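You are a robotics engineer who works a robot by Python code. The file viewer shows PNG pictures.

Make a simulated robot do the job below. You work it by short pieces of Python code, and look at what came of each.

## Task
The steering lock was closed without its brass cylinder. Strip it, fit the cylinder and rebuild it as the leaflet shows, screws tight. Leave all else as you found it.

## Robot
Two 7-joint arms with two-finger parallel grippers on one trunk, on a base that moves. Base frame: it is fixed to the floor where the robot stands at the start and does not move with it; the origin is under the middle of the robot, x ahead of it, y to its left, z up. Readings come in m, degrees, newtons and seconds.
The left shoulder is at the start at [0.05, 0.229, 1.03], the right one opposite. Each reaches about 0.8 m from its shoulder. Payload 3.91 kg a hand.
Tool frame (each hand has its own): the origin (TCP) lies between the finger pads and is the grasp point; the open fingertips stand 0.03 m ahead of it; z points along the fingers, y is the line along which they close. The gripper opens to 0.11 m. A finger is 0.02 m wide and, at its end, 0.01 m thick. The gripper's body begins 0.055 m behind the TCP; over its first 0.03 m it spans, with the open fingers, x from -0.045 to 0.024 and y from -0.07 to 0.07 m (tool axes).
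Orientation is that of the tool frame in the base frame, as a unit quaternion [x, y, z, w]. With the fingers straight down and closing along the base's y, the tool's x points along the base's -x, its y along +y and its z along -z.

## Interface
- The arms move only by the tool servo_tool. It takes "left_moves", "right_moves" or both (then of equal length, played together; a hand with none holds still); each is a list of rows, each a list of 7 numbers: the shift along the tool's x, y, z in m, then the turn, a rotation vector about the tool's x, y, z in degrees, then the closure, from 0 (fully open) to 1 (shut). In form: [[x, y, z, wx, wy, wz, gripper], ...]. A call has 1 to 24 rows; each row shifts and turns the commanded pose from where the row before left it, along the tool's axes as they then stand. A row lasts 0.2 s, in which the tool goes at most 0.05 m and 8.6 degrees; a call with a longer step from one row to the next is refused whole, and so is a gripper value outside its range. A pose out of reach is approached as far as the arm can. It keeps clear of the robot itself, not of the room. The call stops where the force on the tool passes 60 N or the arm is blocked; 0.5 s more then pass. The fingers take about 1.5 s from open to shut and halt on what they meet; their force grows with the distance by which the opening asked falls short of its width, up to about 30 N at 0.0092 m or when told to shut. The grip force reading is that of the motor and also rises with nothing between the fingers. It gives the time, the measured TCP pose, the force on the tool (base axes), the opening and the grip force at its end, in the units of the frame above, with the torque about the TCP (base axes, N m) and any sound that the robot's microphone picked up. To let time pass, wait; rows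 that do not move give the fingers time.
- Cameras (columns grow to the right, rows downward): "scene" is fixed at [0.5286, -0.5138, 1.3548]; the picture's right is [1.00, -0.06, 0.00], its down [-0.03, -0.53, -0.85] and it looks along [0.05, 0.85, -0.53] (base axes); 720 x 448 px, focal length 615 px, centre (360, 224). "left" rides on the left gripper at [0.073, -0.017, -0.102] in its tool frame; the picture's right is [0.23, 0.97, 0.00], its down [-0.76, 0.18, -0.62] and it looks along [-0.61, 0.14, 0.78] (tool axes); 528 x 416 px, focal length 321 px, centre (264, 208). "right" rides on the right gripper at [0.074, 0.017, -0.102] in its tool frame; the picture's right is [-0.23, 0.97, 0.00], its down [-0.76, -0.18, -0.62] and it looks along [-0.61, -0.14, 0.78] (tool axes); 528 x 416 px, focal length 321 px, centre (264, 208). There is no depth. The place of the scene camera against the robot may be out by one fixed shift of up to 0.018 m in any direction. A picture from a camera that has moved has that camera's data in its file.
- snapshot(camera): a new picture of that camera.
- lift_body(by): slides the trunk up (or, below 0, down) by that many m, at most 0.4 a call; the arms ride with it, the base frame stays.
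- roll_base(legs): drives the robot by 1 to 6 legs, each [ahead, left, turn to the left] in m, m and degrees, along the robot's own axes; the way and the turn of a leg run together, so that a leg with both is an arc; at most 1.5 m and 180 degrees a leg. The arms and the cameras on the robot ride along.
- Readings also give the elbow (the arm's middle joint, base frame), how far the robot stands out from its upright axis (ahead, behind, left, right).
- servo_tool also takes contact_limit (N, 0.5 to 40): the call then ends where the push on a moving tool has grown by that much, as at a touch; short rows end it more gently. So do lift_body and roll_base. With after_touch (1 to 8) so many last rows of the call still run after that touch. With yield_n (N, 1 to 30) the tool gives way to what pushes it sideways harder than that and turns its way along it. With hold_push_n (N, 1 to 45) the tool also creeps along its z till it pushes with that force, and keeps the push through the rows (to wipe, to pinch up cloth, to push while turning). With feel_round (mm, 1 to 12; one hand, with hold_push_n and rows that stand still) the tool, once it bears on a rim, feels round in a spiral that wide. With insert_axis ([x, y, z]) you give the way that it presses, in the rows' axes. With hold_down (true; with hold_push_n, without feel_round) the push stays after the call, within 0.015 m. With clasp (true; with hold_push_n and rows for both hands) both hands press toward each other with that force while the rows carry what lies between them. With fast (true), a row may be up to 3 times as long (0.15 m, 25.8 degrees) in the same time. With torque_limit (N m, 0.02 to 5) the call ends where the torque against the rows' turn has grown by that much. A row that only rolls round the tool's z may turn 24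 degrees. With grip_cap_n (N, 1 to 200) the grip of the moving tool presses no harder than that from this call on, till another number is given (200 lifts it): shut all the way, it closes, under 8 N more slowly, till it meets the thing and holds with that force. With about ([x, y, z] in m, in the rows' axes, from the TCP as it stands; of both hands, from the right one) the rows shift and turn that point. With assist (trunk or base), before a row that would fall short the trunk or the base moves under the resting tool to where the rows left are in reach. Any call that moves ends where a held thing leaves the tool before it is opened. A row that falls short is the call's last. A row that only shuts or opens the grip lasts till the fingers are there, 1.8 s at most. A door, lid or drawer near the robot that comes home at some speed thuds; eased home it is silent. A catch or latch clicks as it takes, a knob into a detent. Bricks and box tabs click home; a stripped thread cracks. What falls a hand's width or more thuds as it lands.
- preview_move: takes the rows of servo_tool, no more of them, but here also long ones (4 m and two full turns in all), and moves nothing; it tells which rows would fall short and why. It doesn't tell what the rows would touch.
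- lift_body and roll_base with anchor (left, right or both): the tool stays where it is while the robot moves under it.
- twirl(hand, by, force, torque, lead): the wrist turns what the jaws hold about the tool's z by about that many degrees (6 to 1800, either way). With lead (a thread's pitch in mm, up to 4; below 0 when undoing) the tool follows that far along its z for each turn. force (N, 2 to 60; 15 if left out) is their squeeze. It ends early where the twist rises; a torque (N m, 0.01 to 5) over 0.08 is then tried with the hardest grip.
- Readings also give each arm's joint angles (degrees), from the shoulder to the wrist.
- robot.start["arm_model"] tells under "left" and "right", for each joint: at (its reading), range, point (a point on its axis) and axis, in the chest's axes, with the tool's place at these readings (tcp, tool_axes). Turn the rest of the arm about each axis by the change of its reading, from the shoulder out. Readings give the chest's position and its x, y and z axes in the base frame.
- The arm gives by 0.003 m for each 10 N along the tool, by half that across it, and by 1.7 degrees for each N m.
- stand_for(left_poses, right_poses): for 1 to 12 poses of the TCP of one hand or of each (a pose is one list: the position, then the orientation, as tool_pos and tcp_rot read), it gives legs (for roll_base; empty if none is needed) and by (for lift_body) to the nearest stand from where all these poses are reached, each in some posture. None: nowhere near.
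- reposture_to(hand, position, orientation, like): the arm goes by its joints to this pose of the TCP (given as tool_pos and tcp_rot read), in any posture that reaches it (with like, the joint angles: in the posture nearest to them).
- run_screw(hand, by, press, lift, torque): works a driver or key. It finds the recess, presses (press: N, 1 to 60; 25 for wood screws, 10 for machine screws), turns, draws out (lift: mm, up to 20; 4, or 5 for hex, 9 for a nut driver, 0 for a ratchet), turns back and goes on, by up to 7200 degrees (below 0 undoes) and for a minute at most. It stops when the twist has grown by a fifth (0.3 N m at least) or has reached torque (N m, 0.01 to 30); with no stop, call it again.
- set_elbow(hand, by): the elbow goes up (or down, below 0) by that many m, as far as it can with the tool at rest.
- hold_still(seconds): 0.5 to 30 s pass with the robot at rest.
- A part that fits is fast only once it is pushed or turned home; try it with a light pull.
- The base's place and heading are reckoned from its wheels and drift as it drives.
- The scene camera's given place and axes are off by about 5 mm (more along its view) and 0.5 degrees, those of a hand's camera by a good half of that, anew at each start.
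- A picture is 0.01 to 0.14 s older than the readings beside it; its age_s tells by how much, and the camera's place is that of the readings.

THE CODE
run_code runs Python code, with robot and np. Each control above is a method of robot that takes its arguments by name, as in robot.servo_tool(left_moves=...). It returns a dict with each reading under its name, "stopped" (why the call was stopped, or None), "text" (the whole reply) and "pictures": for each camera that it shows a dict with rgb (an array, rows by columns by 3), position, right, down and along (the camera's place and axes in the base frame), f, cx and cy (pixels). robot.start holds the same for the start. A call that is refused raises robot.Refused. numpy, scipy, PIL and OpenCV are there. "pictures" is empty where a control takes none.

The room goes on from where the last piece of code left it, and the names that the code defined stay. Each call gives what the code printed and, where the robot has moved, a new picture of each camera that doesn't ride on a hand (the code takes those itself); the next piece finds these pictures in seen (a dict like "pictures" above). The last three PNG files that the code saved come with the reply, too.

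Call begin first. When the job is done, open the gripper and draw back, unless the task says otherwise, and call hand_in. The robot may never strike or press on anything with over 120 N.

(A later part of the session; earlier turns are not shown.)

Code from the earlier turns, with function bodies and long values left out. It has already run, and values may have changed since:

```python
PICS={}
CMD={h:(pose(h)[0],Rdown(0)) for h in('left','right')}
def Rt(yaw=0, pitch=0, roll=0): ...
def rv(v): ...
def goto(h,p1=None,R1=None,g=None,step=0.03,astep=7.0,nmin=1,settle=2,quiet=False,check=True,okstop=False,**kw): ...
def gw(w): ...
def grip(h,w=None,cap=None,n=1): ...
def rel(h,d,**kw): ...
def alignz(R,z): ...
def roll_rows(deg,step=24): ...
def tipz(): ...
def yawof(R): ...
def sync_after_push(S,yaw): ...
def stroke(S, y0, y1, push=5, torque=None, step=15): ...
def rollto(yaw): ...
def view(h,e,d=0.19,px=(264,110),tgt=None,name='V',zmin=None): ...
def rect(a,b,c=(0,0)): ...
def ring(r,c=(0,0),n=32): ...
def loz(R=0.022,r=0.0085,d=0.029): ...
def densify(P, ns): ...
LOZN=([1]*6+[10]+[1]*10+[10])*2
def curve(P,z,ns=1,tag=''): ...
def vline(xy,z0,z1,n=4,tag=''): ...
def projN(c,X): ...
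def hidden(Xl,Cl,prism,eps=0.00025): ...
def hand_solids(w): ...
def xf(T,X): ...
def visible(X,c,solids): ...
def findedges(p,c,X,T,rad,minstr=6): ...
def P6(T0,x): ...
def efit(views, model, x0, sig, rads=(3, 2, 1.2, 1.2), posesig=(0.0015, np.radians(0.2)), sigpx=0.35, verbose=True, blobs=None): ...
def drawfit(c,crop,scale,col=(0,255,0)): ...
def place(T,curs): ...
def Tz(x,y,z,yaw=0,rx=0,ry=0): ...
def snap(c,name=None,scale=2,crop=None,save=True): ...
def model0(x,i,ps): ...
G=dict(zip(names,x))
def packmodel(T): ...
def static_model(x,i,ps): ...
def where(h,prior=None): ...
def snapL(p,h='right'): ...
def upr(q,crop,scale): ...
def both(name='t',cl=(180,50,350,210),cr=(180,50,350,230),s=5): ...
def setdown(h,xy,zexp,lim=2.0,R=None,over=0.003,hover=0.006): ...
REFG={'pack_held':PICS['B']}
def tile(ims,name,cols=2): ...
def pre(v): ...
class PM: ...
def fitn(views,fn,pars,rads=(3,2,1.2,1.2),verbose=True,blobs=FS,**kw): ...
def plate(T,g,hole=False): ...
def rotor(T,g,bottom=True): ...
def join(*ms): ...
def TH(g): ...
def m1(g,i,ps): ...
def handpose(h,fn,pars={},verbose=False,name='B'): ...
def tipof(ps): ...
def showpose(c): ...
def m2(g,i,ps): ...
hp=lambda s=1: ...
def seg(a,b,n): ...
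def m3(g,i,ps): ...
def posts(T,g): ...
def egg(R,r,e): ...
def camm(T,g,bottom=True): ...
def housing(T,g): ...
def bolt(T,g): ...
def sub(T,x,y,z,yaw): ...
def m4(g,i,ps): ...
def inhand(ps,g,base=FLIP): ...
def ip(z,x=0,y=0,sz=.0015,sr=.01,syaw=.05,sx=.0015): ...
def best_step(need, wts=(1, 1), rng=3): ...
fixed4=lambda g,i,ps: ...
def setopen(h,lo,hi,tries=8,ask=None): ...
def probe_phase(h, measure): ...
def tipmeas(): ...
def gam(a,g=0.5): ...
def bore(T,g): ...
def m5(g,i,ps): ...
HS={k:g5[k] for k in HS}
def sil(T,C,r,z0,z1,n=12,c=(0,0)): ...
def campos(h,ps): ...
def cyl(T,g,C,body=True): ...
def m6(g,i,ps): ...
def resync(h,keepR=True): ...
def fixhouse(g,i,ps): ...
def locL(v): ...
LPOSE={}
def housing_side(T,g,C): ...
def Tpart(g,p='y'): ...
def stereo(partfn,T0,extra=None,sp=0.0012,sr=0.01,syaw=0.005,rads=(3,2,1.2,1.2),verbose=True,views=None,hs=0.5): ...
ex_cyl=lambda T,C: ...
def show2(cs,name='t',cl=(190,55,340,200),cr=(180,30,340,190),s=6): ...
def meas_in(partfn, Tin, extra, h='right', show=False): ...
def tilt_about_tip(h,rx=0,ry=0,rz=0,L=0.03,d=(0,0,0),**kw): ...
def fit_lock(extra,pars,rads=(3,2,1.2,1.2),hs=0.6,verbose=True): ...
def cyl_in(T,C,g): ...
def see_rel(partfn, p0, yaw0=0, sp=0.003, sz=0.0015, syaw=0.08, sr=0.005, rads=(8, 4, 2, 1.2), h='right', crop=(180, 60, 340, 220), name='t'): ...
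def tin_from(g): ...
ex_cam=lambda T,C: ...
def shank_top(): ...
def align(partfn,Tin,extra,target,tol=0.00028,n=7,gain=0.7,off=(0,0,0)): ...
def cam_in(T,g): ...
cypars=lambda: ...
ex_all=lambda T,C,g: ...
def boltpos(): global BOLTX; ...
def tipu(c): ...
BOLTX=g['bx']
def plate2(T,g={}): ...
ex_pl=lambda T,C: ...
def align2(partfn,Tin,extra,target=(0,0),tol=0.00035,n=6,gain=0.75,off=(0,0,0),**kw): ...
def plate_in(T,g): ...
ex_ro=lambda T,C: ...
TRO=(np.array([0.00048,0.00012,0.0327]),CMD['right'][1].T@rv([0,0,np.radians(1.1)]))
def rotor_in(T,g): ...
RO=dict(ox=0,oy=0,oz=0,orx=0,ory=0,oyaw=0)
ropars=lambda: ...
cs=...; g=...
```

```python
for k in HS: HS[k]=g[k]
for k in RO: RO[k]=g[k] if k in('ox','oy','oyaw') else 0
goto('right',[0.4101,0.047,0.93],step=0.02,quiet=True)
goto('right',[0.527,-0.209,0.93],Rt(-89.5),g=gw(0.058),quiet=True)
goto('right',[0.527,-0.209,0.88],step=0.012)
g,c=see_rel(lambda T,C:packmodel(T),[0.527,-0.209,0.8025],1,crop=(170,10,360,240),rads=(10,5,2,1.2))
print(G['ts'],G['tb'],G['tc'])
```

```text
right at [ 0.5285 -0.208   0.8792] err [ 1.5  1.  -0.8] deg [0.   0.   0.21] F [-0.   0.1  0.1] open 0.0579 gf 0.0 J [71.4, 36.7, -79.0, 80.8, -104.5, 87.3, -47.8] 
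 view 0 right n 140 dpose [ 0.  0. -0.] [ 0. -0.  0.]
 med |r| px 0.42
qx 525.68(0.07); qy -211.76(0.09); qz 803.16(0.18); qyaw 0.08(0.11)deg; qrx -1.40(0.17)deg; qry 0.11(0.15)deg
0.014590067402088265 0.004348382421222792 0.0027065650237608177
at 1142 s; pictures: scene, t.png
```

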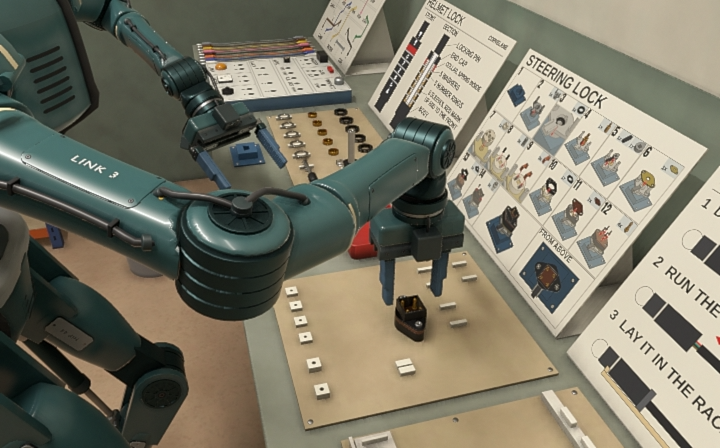

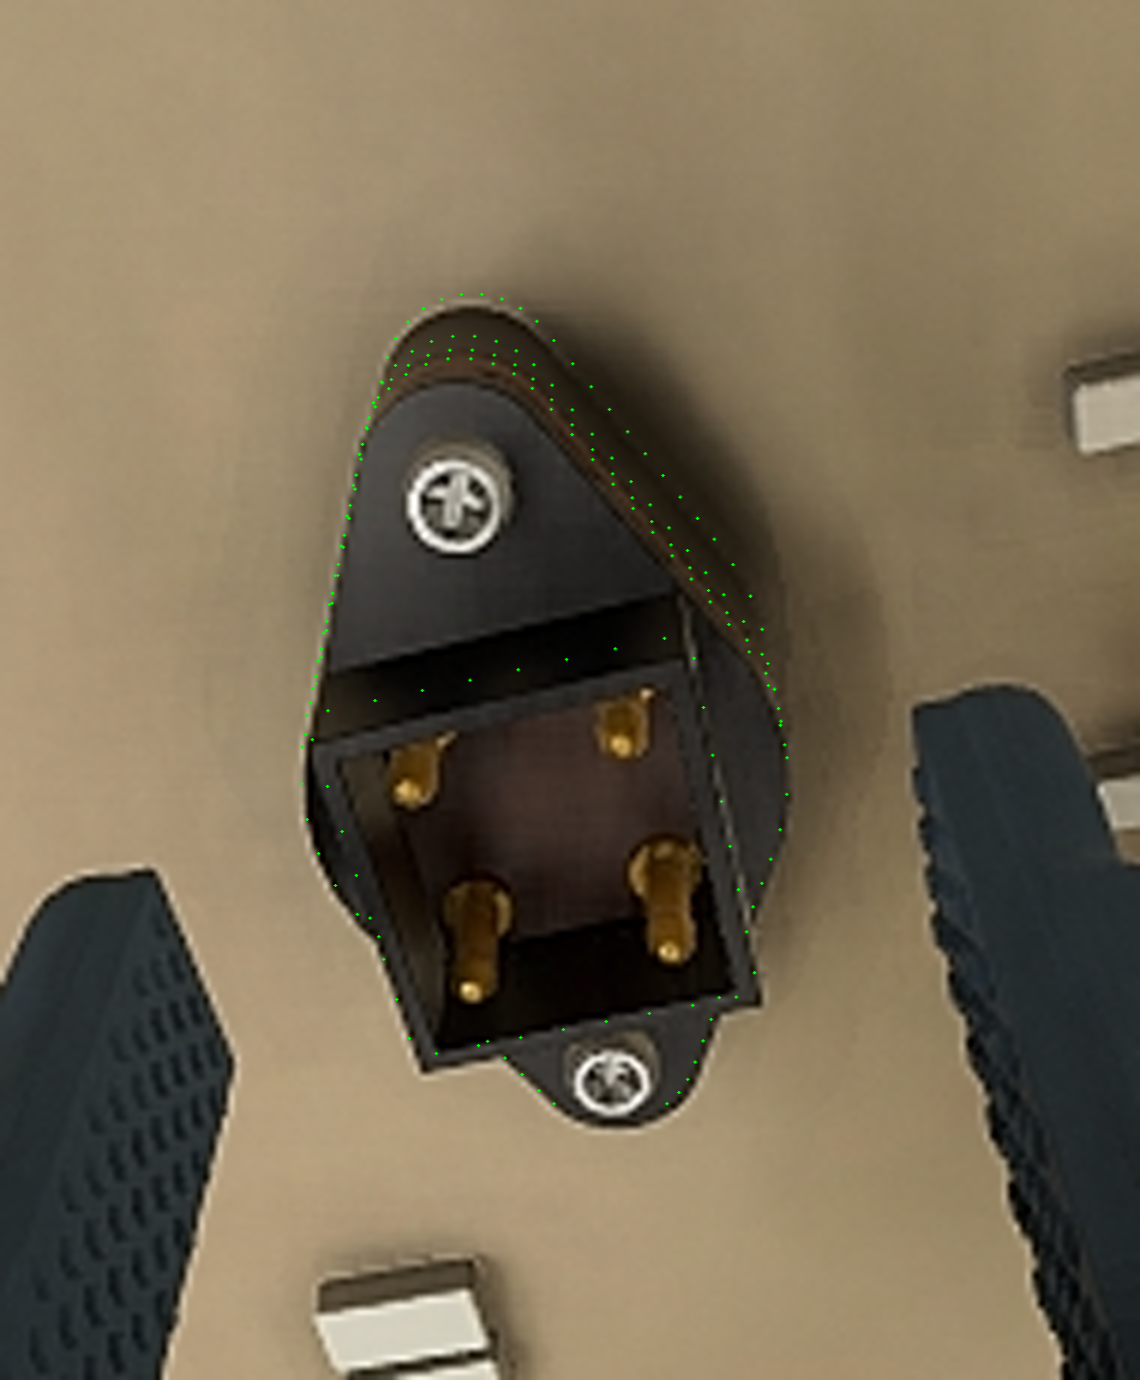

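```python
def pack2(T,g={}):
    # layers with own shifts: spacer = reference; b* board, c* cap
    g={**dict(bdx=0,bdy=0,bdyaw=0,cdx=0,cdy=0,cdyaw=0),**g}
    L=loz(G['R'],G['r']);z1=G['ts'];z2=z1+G['tb'];z3=z2+G['tc'];z4=z3+G['hc'];col=rect(G['ca'],G['cb'])
    Tb=sub(T,g['bdx'],g['bdy'],0,g['bdyaw']);Tc=sub(T,g['cdx'],g['cdy'],0,g['cdyaw'])
    c=place(T,[curve(L,0,LOZN)])+place(Tb,[curve(L,z1,LOZN),curve(L,z2,LOZN)])+place(Tc,[curve(L,z3,LOZN),curve(col,z4,8)])
    return c,[(T,[(L,0,z1)]),(Tb,[(L,z1,z2)]),(Tc,[(L,z2,z3),(col,z3,z4),(ring(0.005,(0,0.029),8),z3,z3+.005),(ring(0.005,(0,-0.029),8),z3,z3+.005)])]
for dv in(-0.2100,-0.2090):
    g,c=see_rel(lambda T,C:packmodel(T),[0.5258,dv,0.8025],0.8,crop=(170,10,360,240),rads=(3,2,1.2),sp=0.001,sz=0.0007,sr=0.003)
v=PICS['B'] if False else None
v=snap('right','B',save=False);v['pose']=(CMD['right'][0].copy(),CMD['right'][1].copy())
laypars=lambda s=0.0004:dict(bdx=(0,s),bdy=(0,s),bdyaw=(0,.008),cdx=(0,s),cdy=(0,s),cdyaw=(0,.008))
g2,cs=fitn([v],lambda g,i,ps:pack2(Tpart(g,'q'),g),dict(qx=(g['qx'],.001),qy=(g['qy'],.001),qz=(g['qz'],.001),qyaw=(g['qyaw'],.02),qrx=(0,.002),qry=(0,.002),**laypars()),rads=(2,1.2,1.2),blobs=None,posesig=(1e-6,1e-6))
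tile([drawfit(cs[0],(200,40,320,210),8)],'t',cols=1)
```

```text
view 0 right n 139 dpose [-0.  0. -0.] [0. 0. 0.]
 med |r| px 0.42
qx 525.83(0.06); qy -211.09(0.09); qz 803.43(0.18); qyaw -0.29(0.10)deg; qrx -0.24(0.14)deg; qry -0.07(0.12)deg
 view 0 right n 121 dpose [-0.  0.  0.] [0. 0. 0.]
 med |r| px 0.36
qx 525.93(0.06); qy -209.69(0.09); qz 802.33(0.20); qyaw -1.84(0.11)deg; qrx -0.08(0.15)deg; qry -0.22(0.12)deg
 view 0 right n 142 dpose [-0. -0. -0.] [-0.  0. -0.]
 med |r| px 0.36
qx 526.10(0.10); qy -209.61(0.11); qz 803.07(0.22); qyaw -1.61(0.25)deg; qrx 0.01(0.11)deg; qry -0.00(0.11)deg; bdx 0.45(0.11); bdy 0.40(0.12); bdyaw 0.70(0.28)deg; cdx -0.40(0.12); cdy -0.41(0.14); cdyaw -0.50(0.27)deg
at 1142 s; pictures: t.png
```

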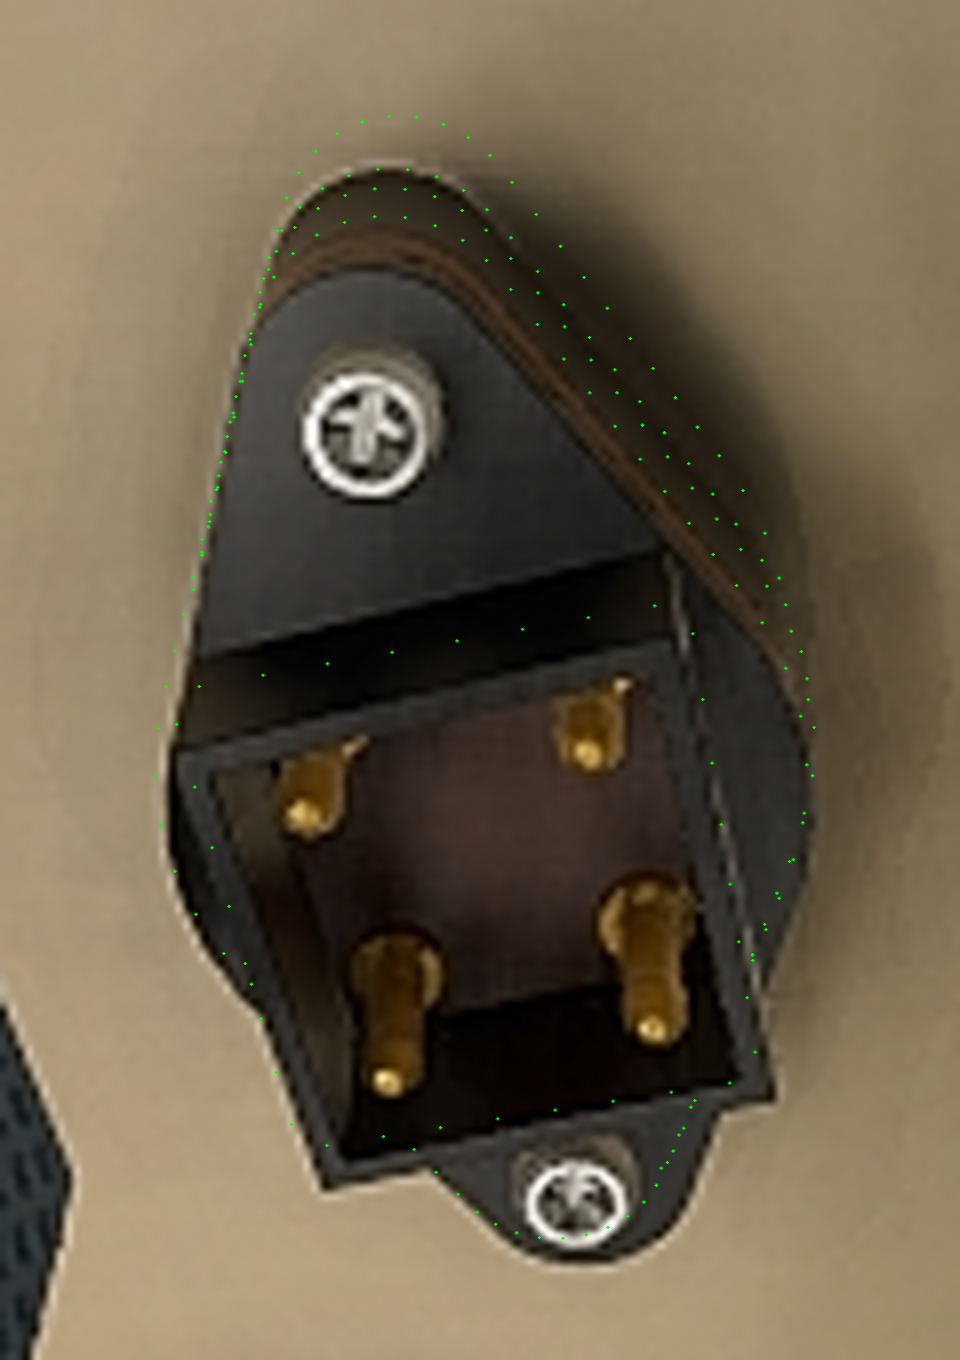

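```python
g,c=see_rel(lambda T,C:packmodel(T),[0.5257,-0.2135,0.8025],0.8,rads=(3,2,1.2),sp=0.001,sz=0.0007,sr=0.003,name=None)
g2,cs=fitn([v],lambda g,i,ps:pack2(Tpart(g,'q'),g),dict(qx=(g['qx'],.001),qy=(g['qy'],.001),qz=(g['qz'],.001),qyaw=(g['qyaw'],.02),qrx=(0,.002),qry=(0,.002),**laypars()),rads=(2,1.2,1.2),blobs=None,posesig=(1e-6,1e-6))
tile([drawfit(cs[0],(200,40,320,210),8)],'t',cols=1)
```

```text
view 0 right n 176 dpose [-0. -0. -0.] [-0.  0. -0.]
 med |r| px 0.23
qx 525.75(0.05); qy -212.41(0.07); qz 803.71(0.14); qyaw 1.25(0.09)deg; qrx 0.32(0.10)deg; qry -0.28(0.11)deg
 view 0 right n 182 dpose [-0.  0.  0.] [-0.  0.  0.]
 med |r| px 0.19
qx 525.87(0.09); qy -212.46(0.07); qz 803.48(0.16); qyaw 1.05(0.21)deg; qrx 0.13(0.09)deg; qry -0.01(0.10)deg; bdx -0.34(0.10); bdy -0.04(0.08); bdyaw 0.11(0.24)deg; cdx -0.28(0.10); cdy -0.18(0.09); cdyaw 0.28(0.22)deg
at 1142 s; pictures: t.png
```

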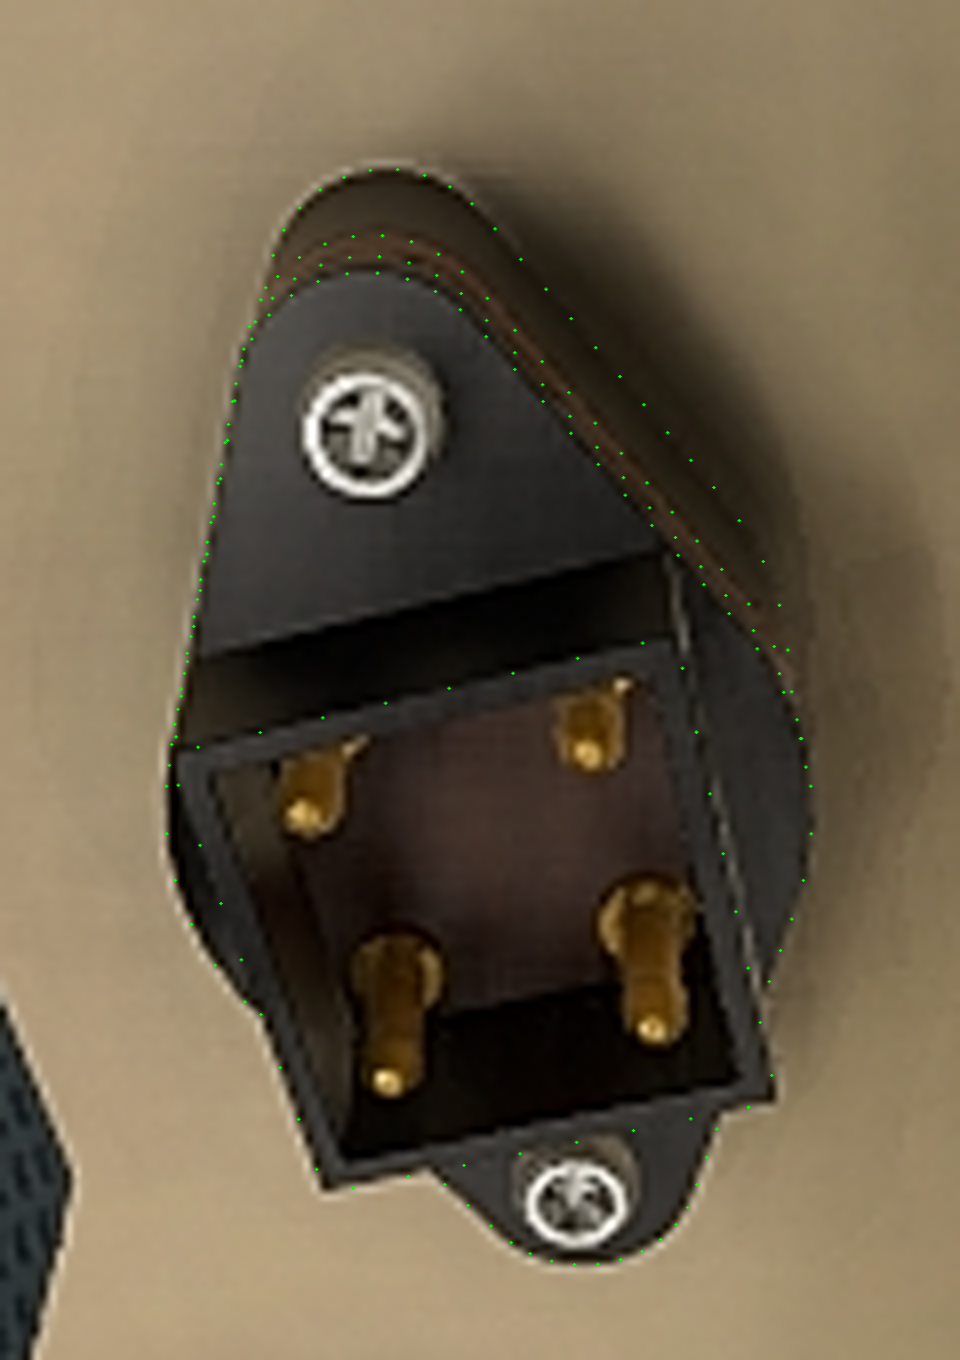

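```python
goto('right',[g['qx'],g['qy'],0.875],Rt(-88.9),step=0.004,quiet=True)
goto('right',[g['qx'],g['qy'],0.848],step=0.005,contact_limit=2,quiet=True)
g,c=see_rel(lambda T,C:packmodel(T),[g['qx'],g['qy'],0.803],1.2,rads=(4,2,1.2),sp=0.001,sz=0.0007,sr=0.003,name=None)
r=goto('right',[g['qx'],g['qy'],g['qz']+0.0333],step=0.0015,contact_limit=1.5,okstop=True)
g,c=see_rel(lambda T,C:packmodel(T),[g['qx'],g['qy'],g['qz']],1.2,rads=(4,2,1.2),sp=0.001,sz=0.0007,sr=0.003,crop=(170,50,360,280))
print((np.array([g['qx'],g['qy'],g['qz']])-CMD['right'][0])*1e3)
```

```text
view 0 right n 170 dpose [ 0. -0. -0.] [-0.  0.  0.]
 med |r| px 0.26
qx 525.25(0.04); qy -212.01(0.06); qz 804.09(0.10); qyaw 1.20(0.07)deg; qrx 0.30(0.09)deg; qry -0.27(0.10)deg
right at [ 0.5273 -0.2116  0.8373] err [ 2.   0.4 -0.1] deg [0.  0.  0.1] F [-0.2  0.1 -0.3] open 0.0579 gf 0.1 J [67.7, 36.0, -80.5, 78.2, -106.7, 82.5, -49.5] 
 view 0 right n 171 dpose [-0.  0.  0.] [-0.  0. -0.]
 med |r| px 0.21
qx 526.09(0.04); qy -212.23(0.06); qz 803.74(0.08); qyaw 1.34(0.07)deg; qrx 0.31(0.09)deg; qry -0.17(0.10)deg
[  0.8426  -0.2199 -33.6507]
at 1146 s; pictures: scene, t.png
```

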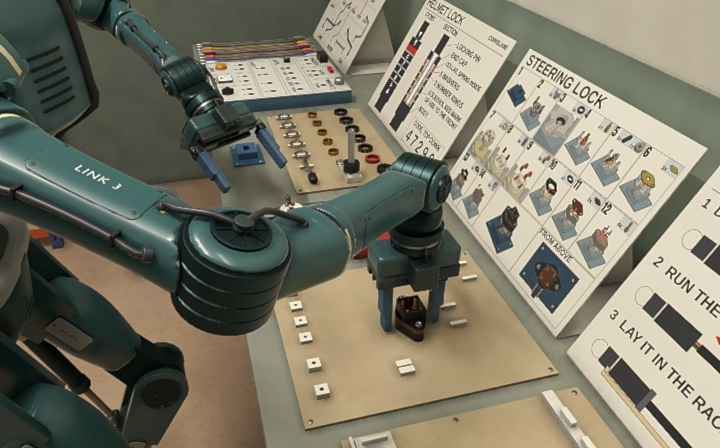

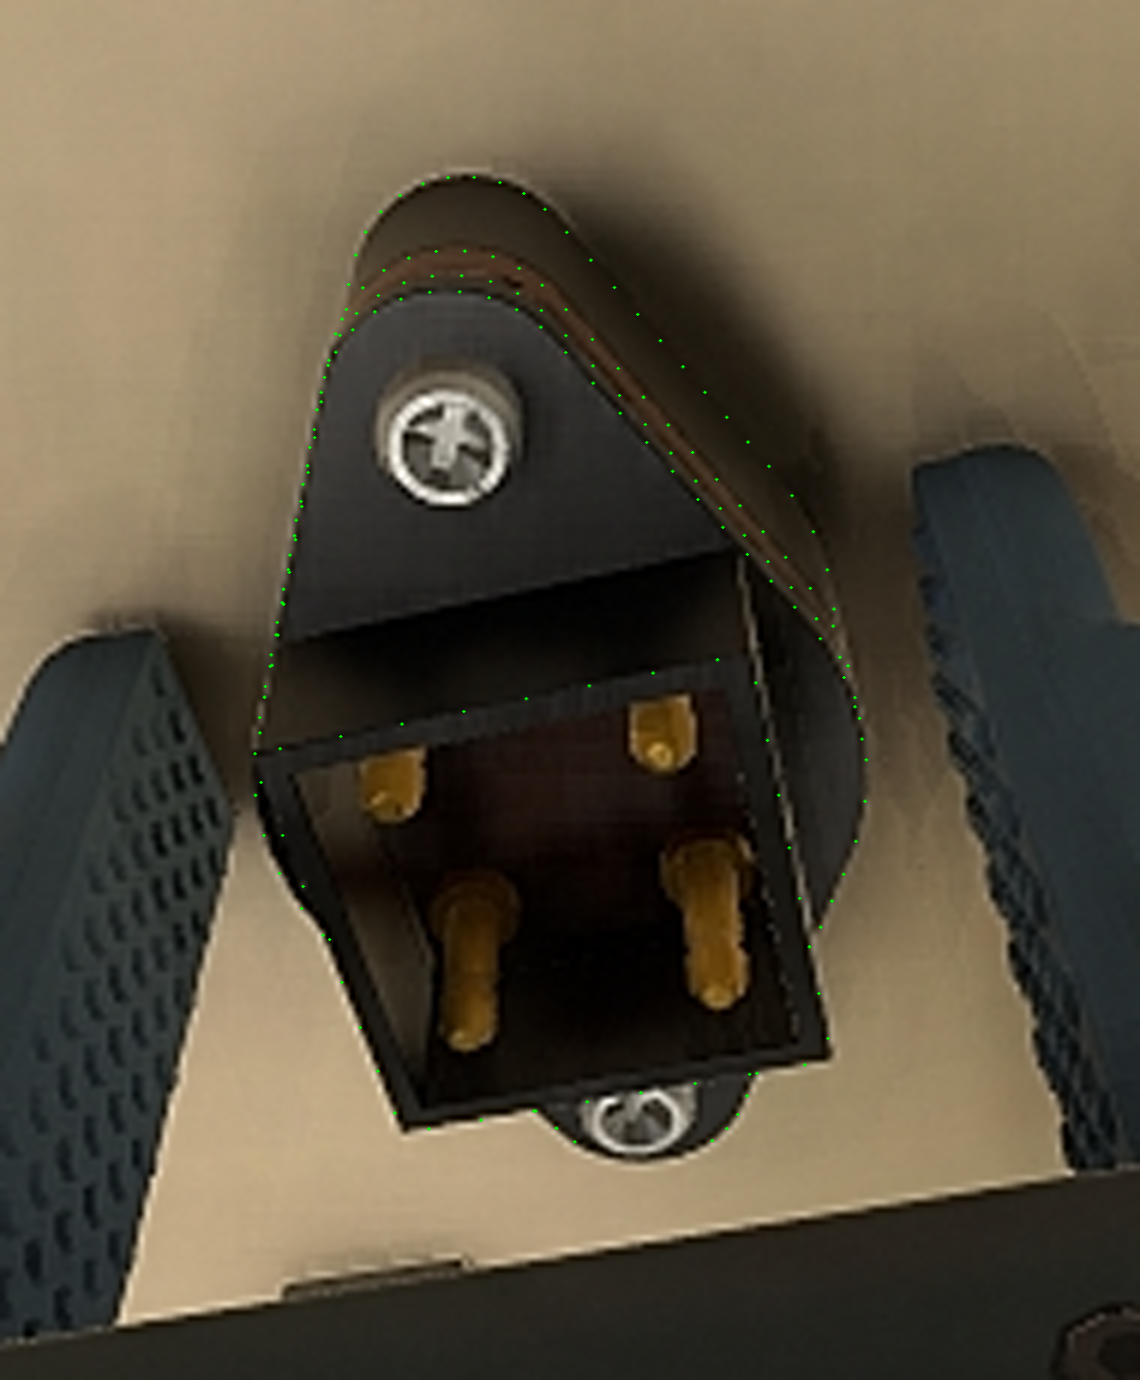

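```python
for i in range(3):
    d=np.array([g['qx'],g['qy'],g['qz']])-CMD['right'][0]
    if abs(d[0])<0.00052: break
    rel('right',[0.6*d[0],0,0],quiet=True,settle=3)
    g,c=see_rel(lambda T,C:packmodel(T),[g['qx'],g['qy'],g['qz']],1.2,rads=(3,2,1.2),sp=0.001,sz=0.0007,sr=0.003,name=None)
    print((np.array([g['qx'],g['qy'],g['qz']])-CMD['right'][0])*1e3)
grip('right',None,cap=12,n=4)
rel('right',[0,0,0.005],step=0.001)
def pack_in_hand(T0=None,name='t'):
    p,R=CMD['right'];v=snap('right','B',save=False);v['pose']=(p.copy(),R.copy())
    q=p+R@(T0[0] if T0 else np.array([0,0,0.0336]));y0=np.arctan2(*(R@T0[1])[[1,0],0]) if T0 else np.radians(1.3)
    g2,cs=fitn([v],lambda g,i,ps:pack2(Tpart(g,'q'),g),dict(qx=(q[0],.001),qy=(q[1],.001),qz=(q[2],.001),qyaw=(y0,.02),qrx=(0,.008),qry=(0,.005),**laypars()),rads=(3,2,1.2,1.2),blobs=None,posesig=(1e-6,1e-6))
    if name: tile([drawfit(cs[0],(170,50,360,280),6)],name,cols=1)
    return g2,tin_from(g2)
g2,TPK=pack_in_hand()
```

```text
view 0 right n 168 dpose [ 0. -0.  0.] [-0.  0.  0.]
 med |r| px 0.28
qx 525.61(0.04); qy -211.78(0.06); qz 803.71(0.08); qyaw 1.23(0.07)deg; qrx 0.21(0.09)deg; qry -0.18(0.09)deg
[ -0.1434   0.2244 -33.6803]
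right grip: open 0.0436 gf 11.7 F [-0.3 -0.  -0.1] M [0.0, -0.02, 0.0] pos [ 0.5295 -0.211   0.8374] 
right at [ 0.5283 -0.2105  0.8429] err [2.6 1.5 0.5] deg [0.  0.  0.1] F [-0.3 -0.1 -0.1] open 0.0436 gf 11.1 J [68.2, 36.0, -80.4, 78.3, -106.5, 83.1, -49.4] 
 view 0 right n 161 dpose [-0. -0.  0.] [-0.  0.  0.]
 med |r| px 0.21
qx 525.90(0.08); qy -211.90(0.07); qz 808.63(0.11); qyaw 0.88(0.19)deg; qrx 0.32(0.13)deg; qry -0.02(0.15)deg; bdx -0.43(0.10); bdy -0.14(0.07); bdyaw 0.27(0.23)deg; cdx -0.16(0.10); cdy 0.12(0.09); cdyaw 0.50(0.20)deg
in hand [ 0.1   0.15 33.76]
at 1151 s; pictures: scene, t.png
```

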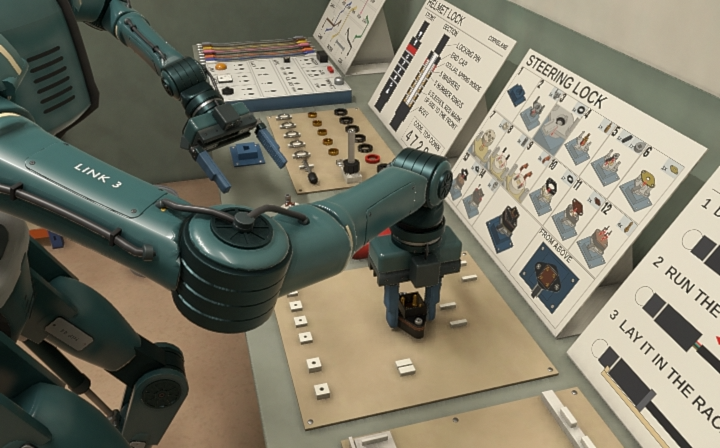

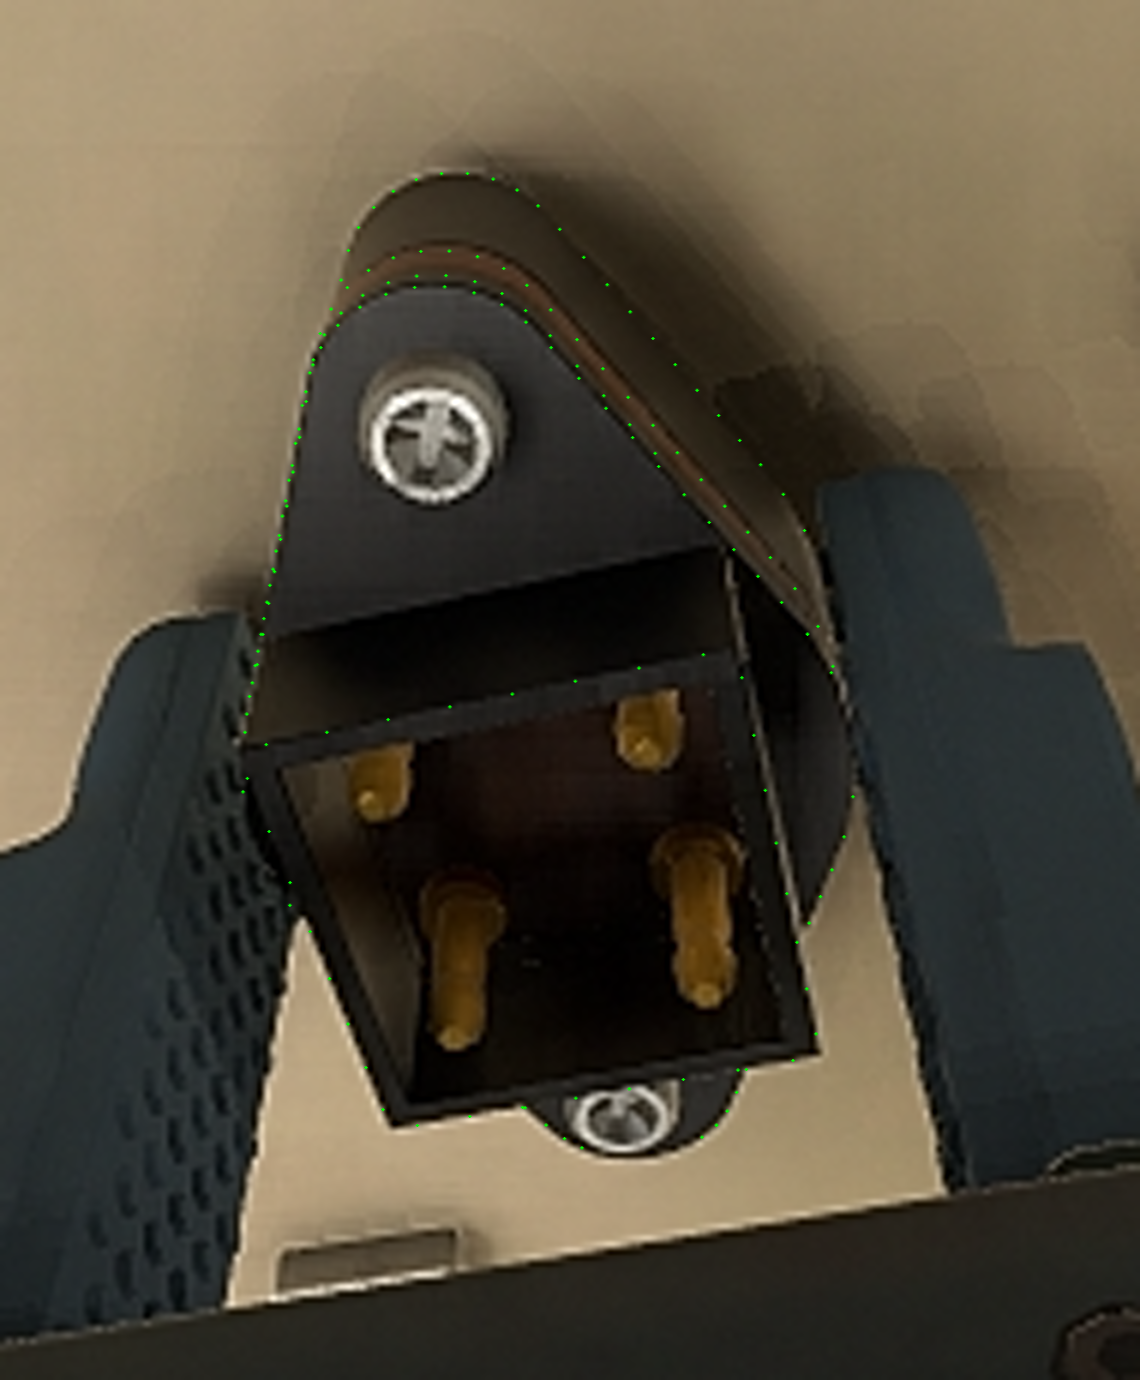

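```python
p,R=CMD['right']
goto('right',[p[0],p[1],0.925],step=0.008,quiet=True)
snap('scene','S',save=False)
goto('right',[0.4102,0.0468,0.925],Rt(-89.4),step=0.012,quiet=True)
goto('right',[0.4102,0.0468,0.907],step=0.004)
ex_pk=lambda T,C:join(ex_all(T,C,{}),plate_in(T,{}),rotor_in(T,{}))
LPOSE.clear()
g,cs,Tin,relp,relr=stereo(lambda T,C:packmodel(T),TPK,ex_pk,sp=0.0006,sr=0.006,syaw=0.01,hs=0.3)
show2(cs,cl=(170,50,360,220),cr=(170,30,360,240),s=5)
```

```text
right at [0.4126 0.0489 0.9073] err [2.4 2.1 0.3] deg [-0.16  0.02  0.02] F [ 0.3  0.1 -0.3] open 0.0436 gf 11.1 J [72.9, 6.7, -83.1, 89.3, -107.1, 94.4, -9.8] 
 view 0 right n 276 dpose [-0.03  0.07  0.03] [-0.06 -0.08  0.02]
 view 1 left n 393 dpose [0.16 0.06 0.91] [ 0.42  0.26 -0.11]
 med |r| px 0.28
hx 412.50(0.08); hy 45.89(0.07); hz 848.75(0.09); hyaw 0.51(0.10)deg; hrx -0.19(0.06)deg; hry -0.03(0.06)deg; qx 412.79(0.13); qy 46.67(0.11); qz 872.66(0.13); qyaw 0.73(0.09)deg; qrx -0.02(0.10)deg; qry -0.13(0.13)deg
part vs housing mm [ 0.31  0.69 23.91] deg [ 0.18 -0.1   0.22] | in hand [ 0.13  0.01 33.74] [-0.2  -0.06  0.21]
tip true [412.77  46.55 876.39] tcp true-cmd [ 2.55 -0.18 -0.61] yaw -89.25 tilt rx -0.14 ry -0.05
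at 1161 s; pictures: scene, t.png
```

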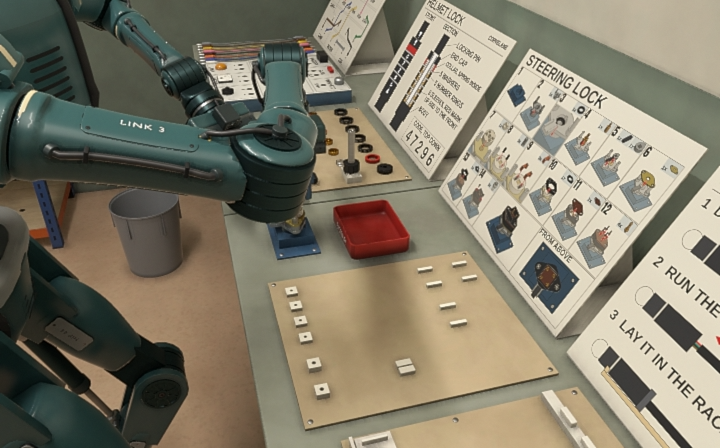

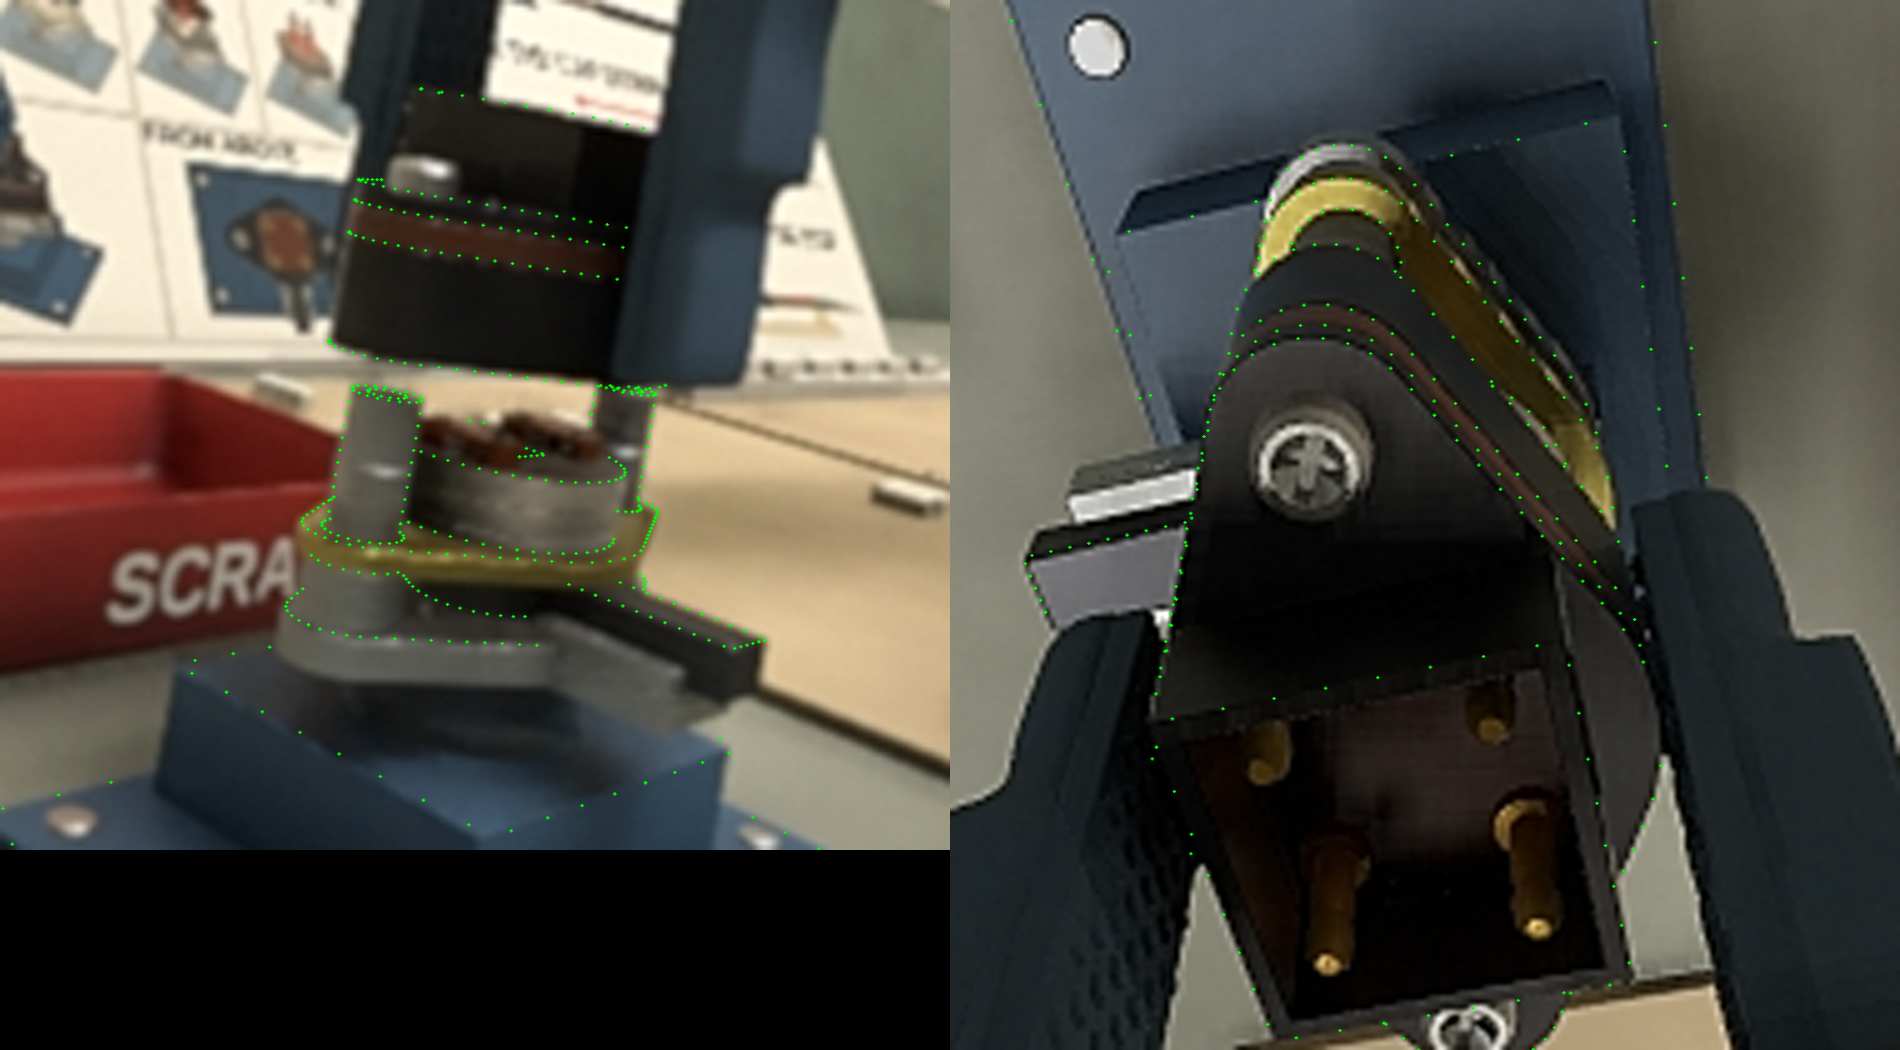

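```python
TPK=(np.array([0.00012,0.00007,0.03375]),CMD['right'][1].T@rv([0,0,np.radians(0.65)]))
rel('right',[-0.0002,-0.0008,-0.0035],step=0.002,settle=3,contact_limit=1.5)
ok,g,cs,relp,relr=align2(lambda T,C:packmodel(T),TPK,ex_pk,target=(0,0),sp=0.0004,sr=0.004,syaw=0.005,hs=0.3,tol=0.0004,n=5)
show2(cs,cl=(170,50,360,220),cr=(170,30,360,240),s=5)
```

```text
right at [0.4129 0.0466 0.9034] err [ 2.9  0.6 -0.1] deg [-0.16  0.02  0.02] F [ 0.1  0.2 -0.6] open 0.0436 gf 10.8 J [72.6, 6.9, -83.4, 89.4, -107.3, 94.1, -9.9] 
part vs housing mm [-0.14 -0.32 20.53] deg [ 0.23  0.15 -0.26] | in hand [ 0.15 -0.12 33.59] [-0.    0.33 -0.21]
tip true [412.56  45.6  873.15] tcp true-cmd [ 2.48 -0.33 -0.35] yaw -89.17 tilt rx -0.13 ry -0.16
aligned, err [-0.14 -0.32 -0.  ]
at 1163 s; pictures: scene, t.png
```

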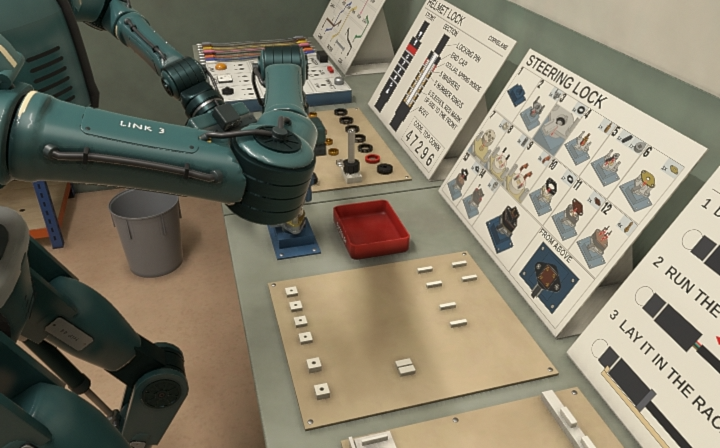

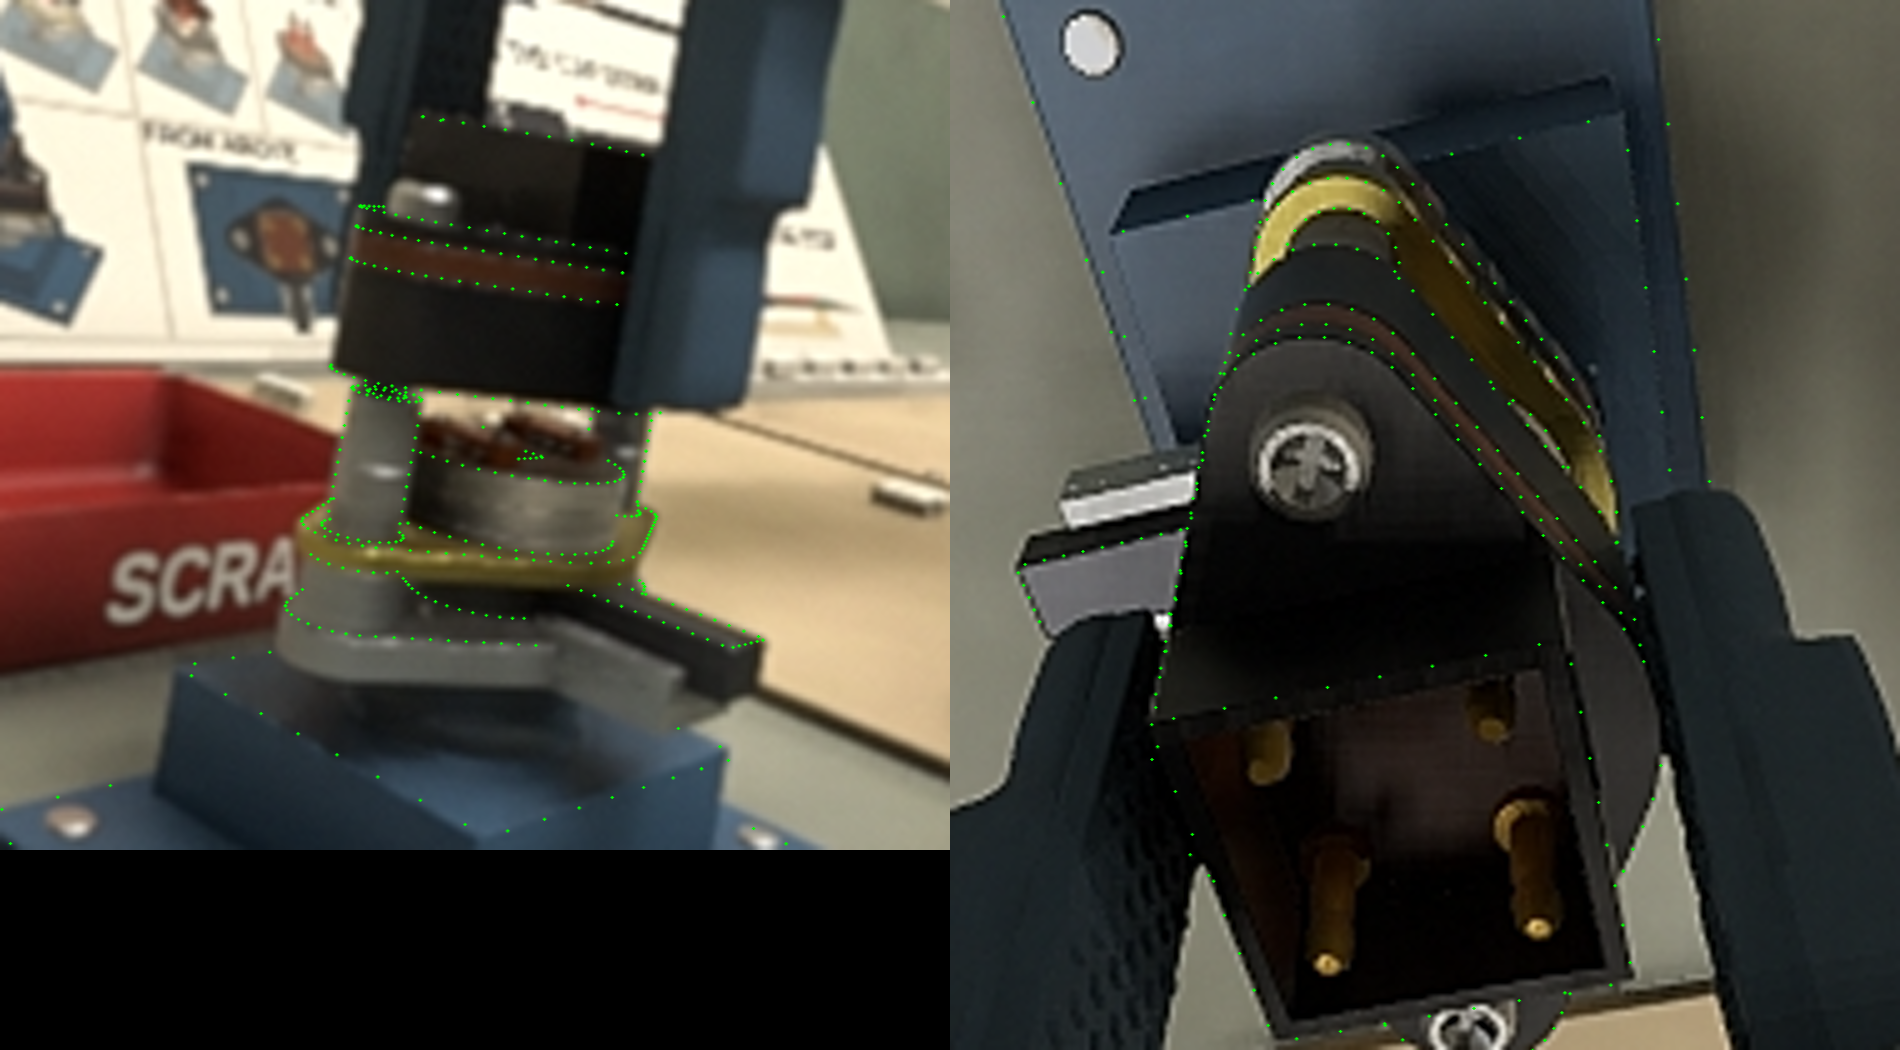

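```python
def pk():
    LPOSE.clear()
    return stereo(lambda T,C:packmodel(T),TPK,ex_pk,sp=0.0004,sr=0.006,syaw=0.005,hs=0.3,verbose=False)
r=rel('right',[0,0,-0.006],step=0.0005,settle=2,contact_limit=1.2,okstop=True)
g,cs,Tin,relp,relr=pk()
show2(cs,cl=(170,50,360,220),cr=(170,30,360,250),s=5)
```

```text
right at [0.4128 0.0468 0.8975] err [ 2.8  0.8 -0. ] deg [-0.16  0.02  0.02] F [-0.7  0.2 -0.3] open 0.0436 gf 11.2 J [72.1, 6.9, -83.9, 89.1, -107.8, 93.5, -10.1] 
part vs housing mm [ 0.1  -0.31 14.4 ] deg [ 0.06 -0.24 -0.02] | in hand [ 0.11  0.   33.72] [ 0.06 -0.03 -0.13]
tip true [412.75  45.73 866.98] tcp true-cmd [ 2.65 -0.11 -0.52] yaw -89.19 tilt rx -0.29 ry -0.19
at 1166 s; pictures: scene, t.png
```

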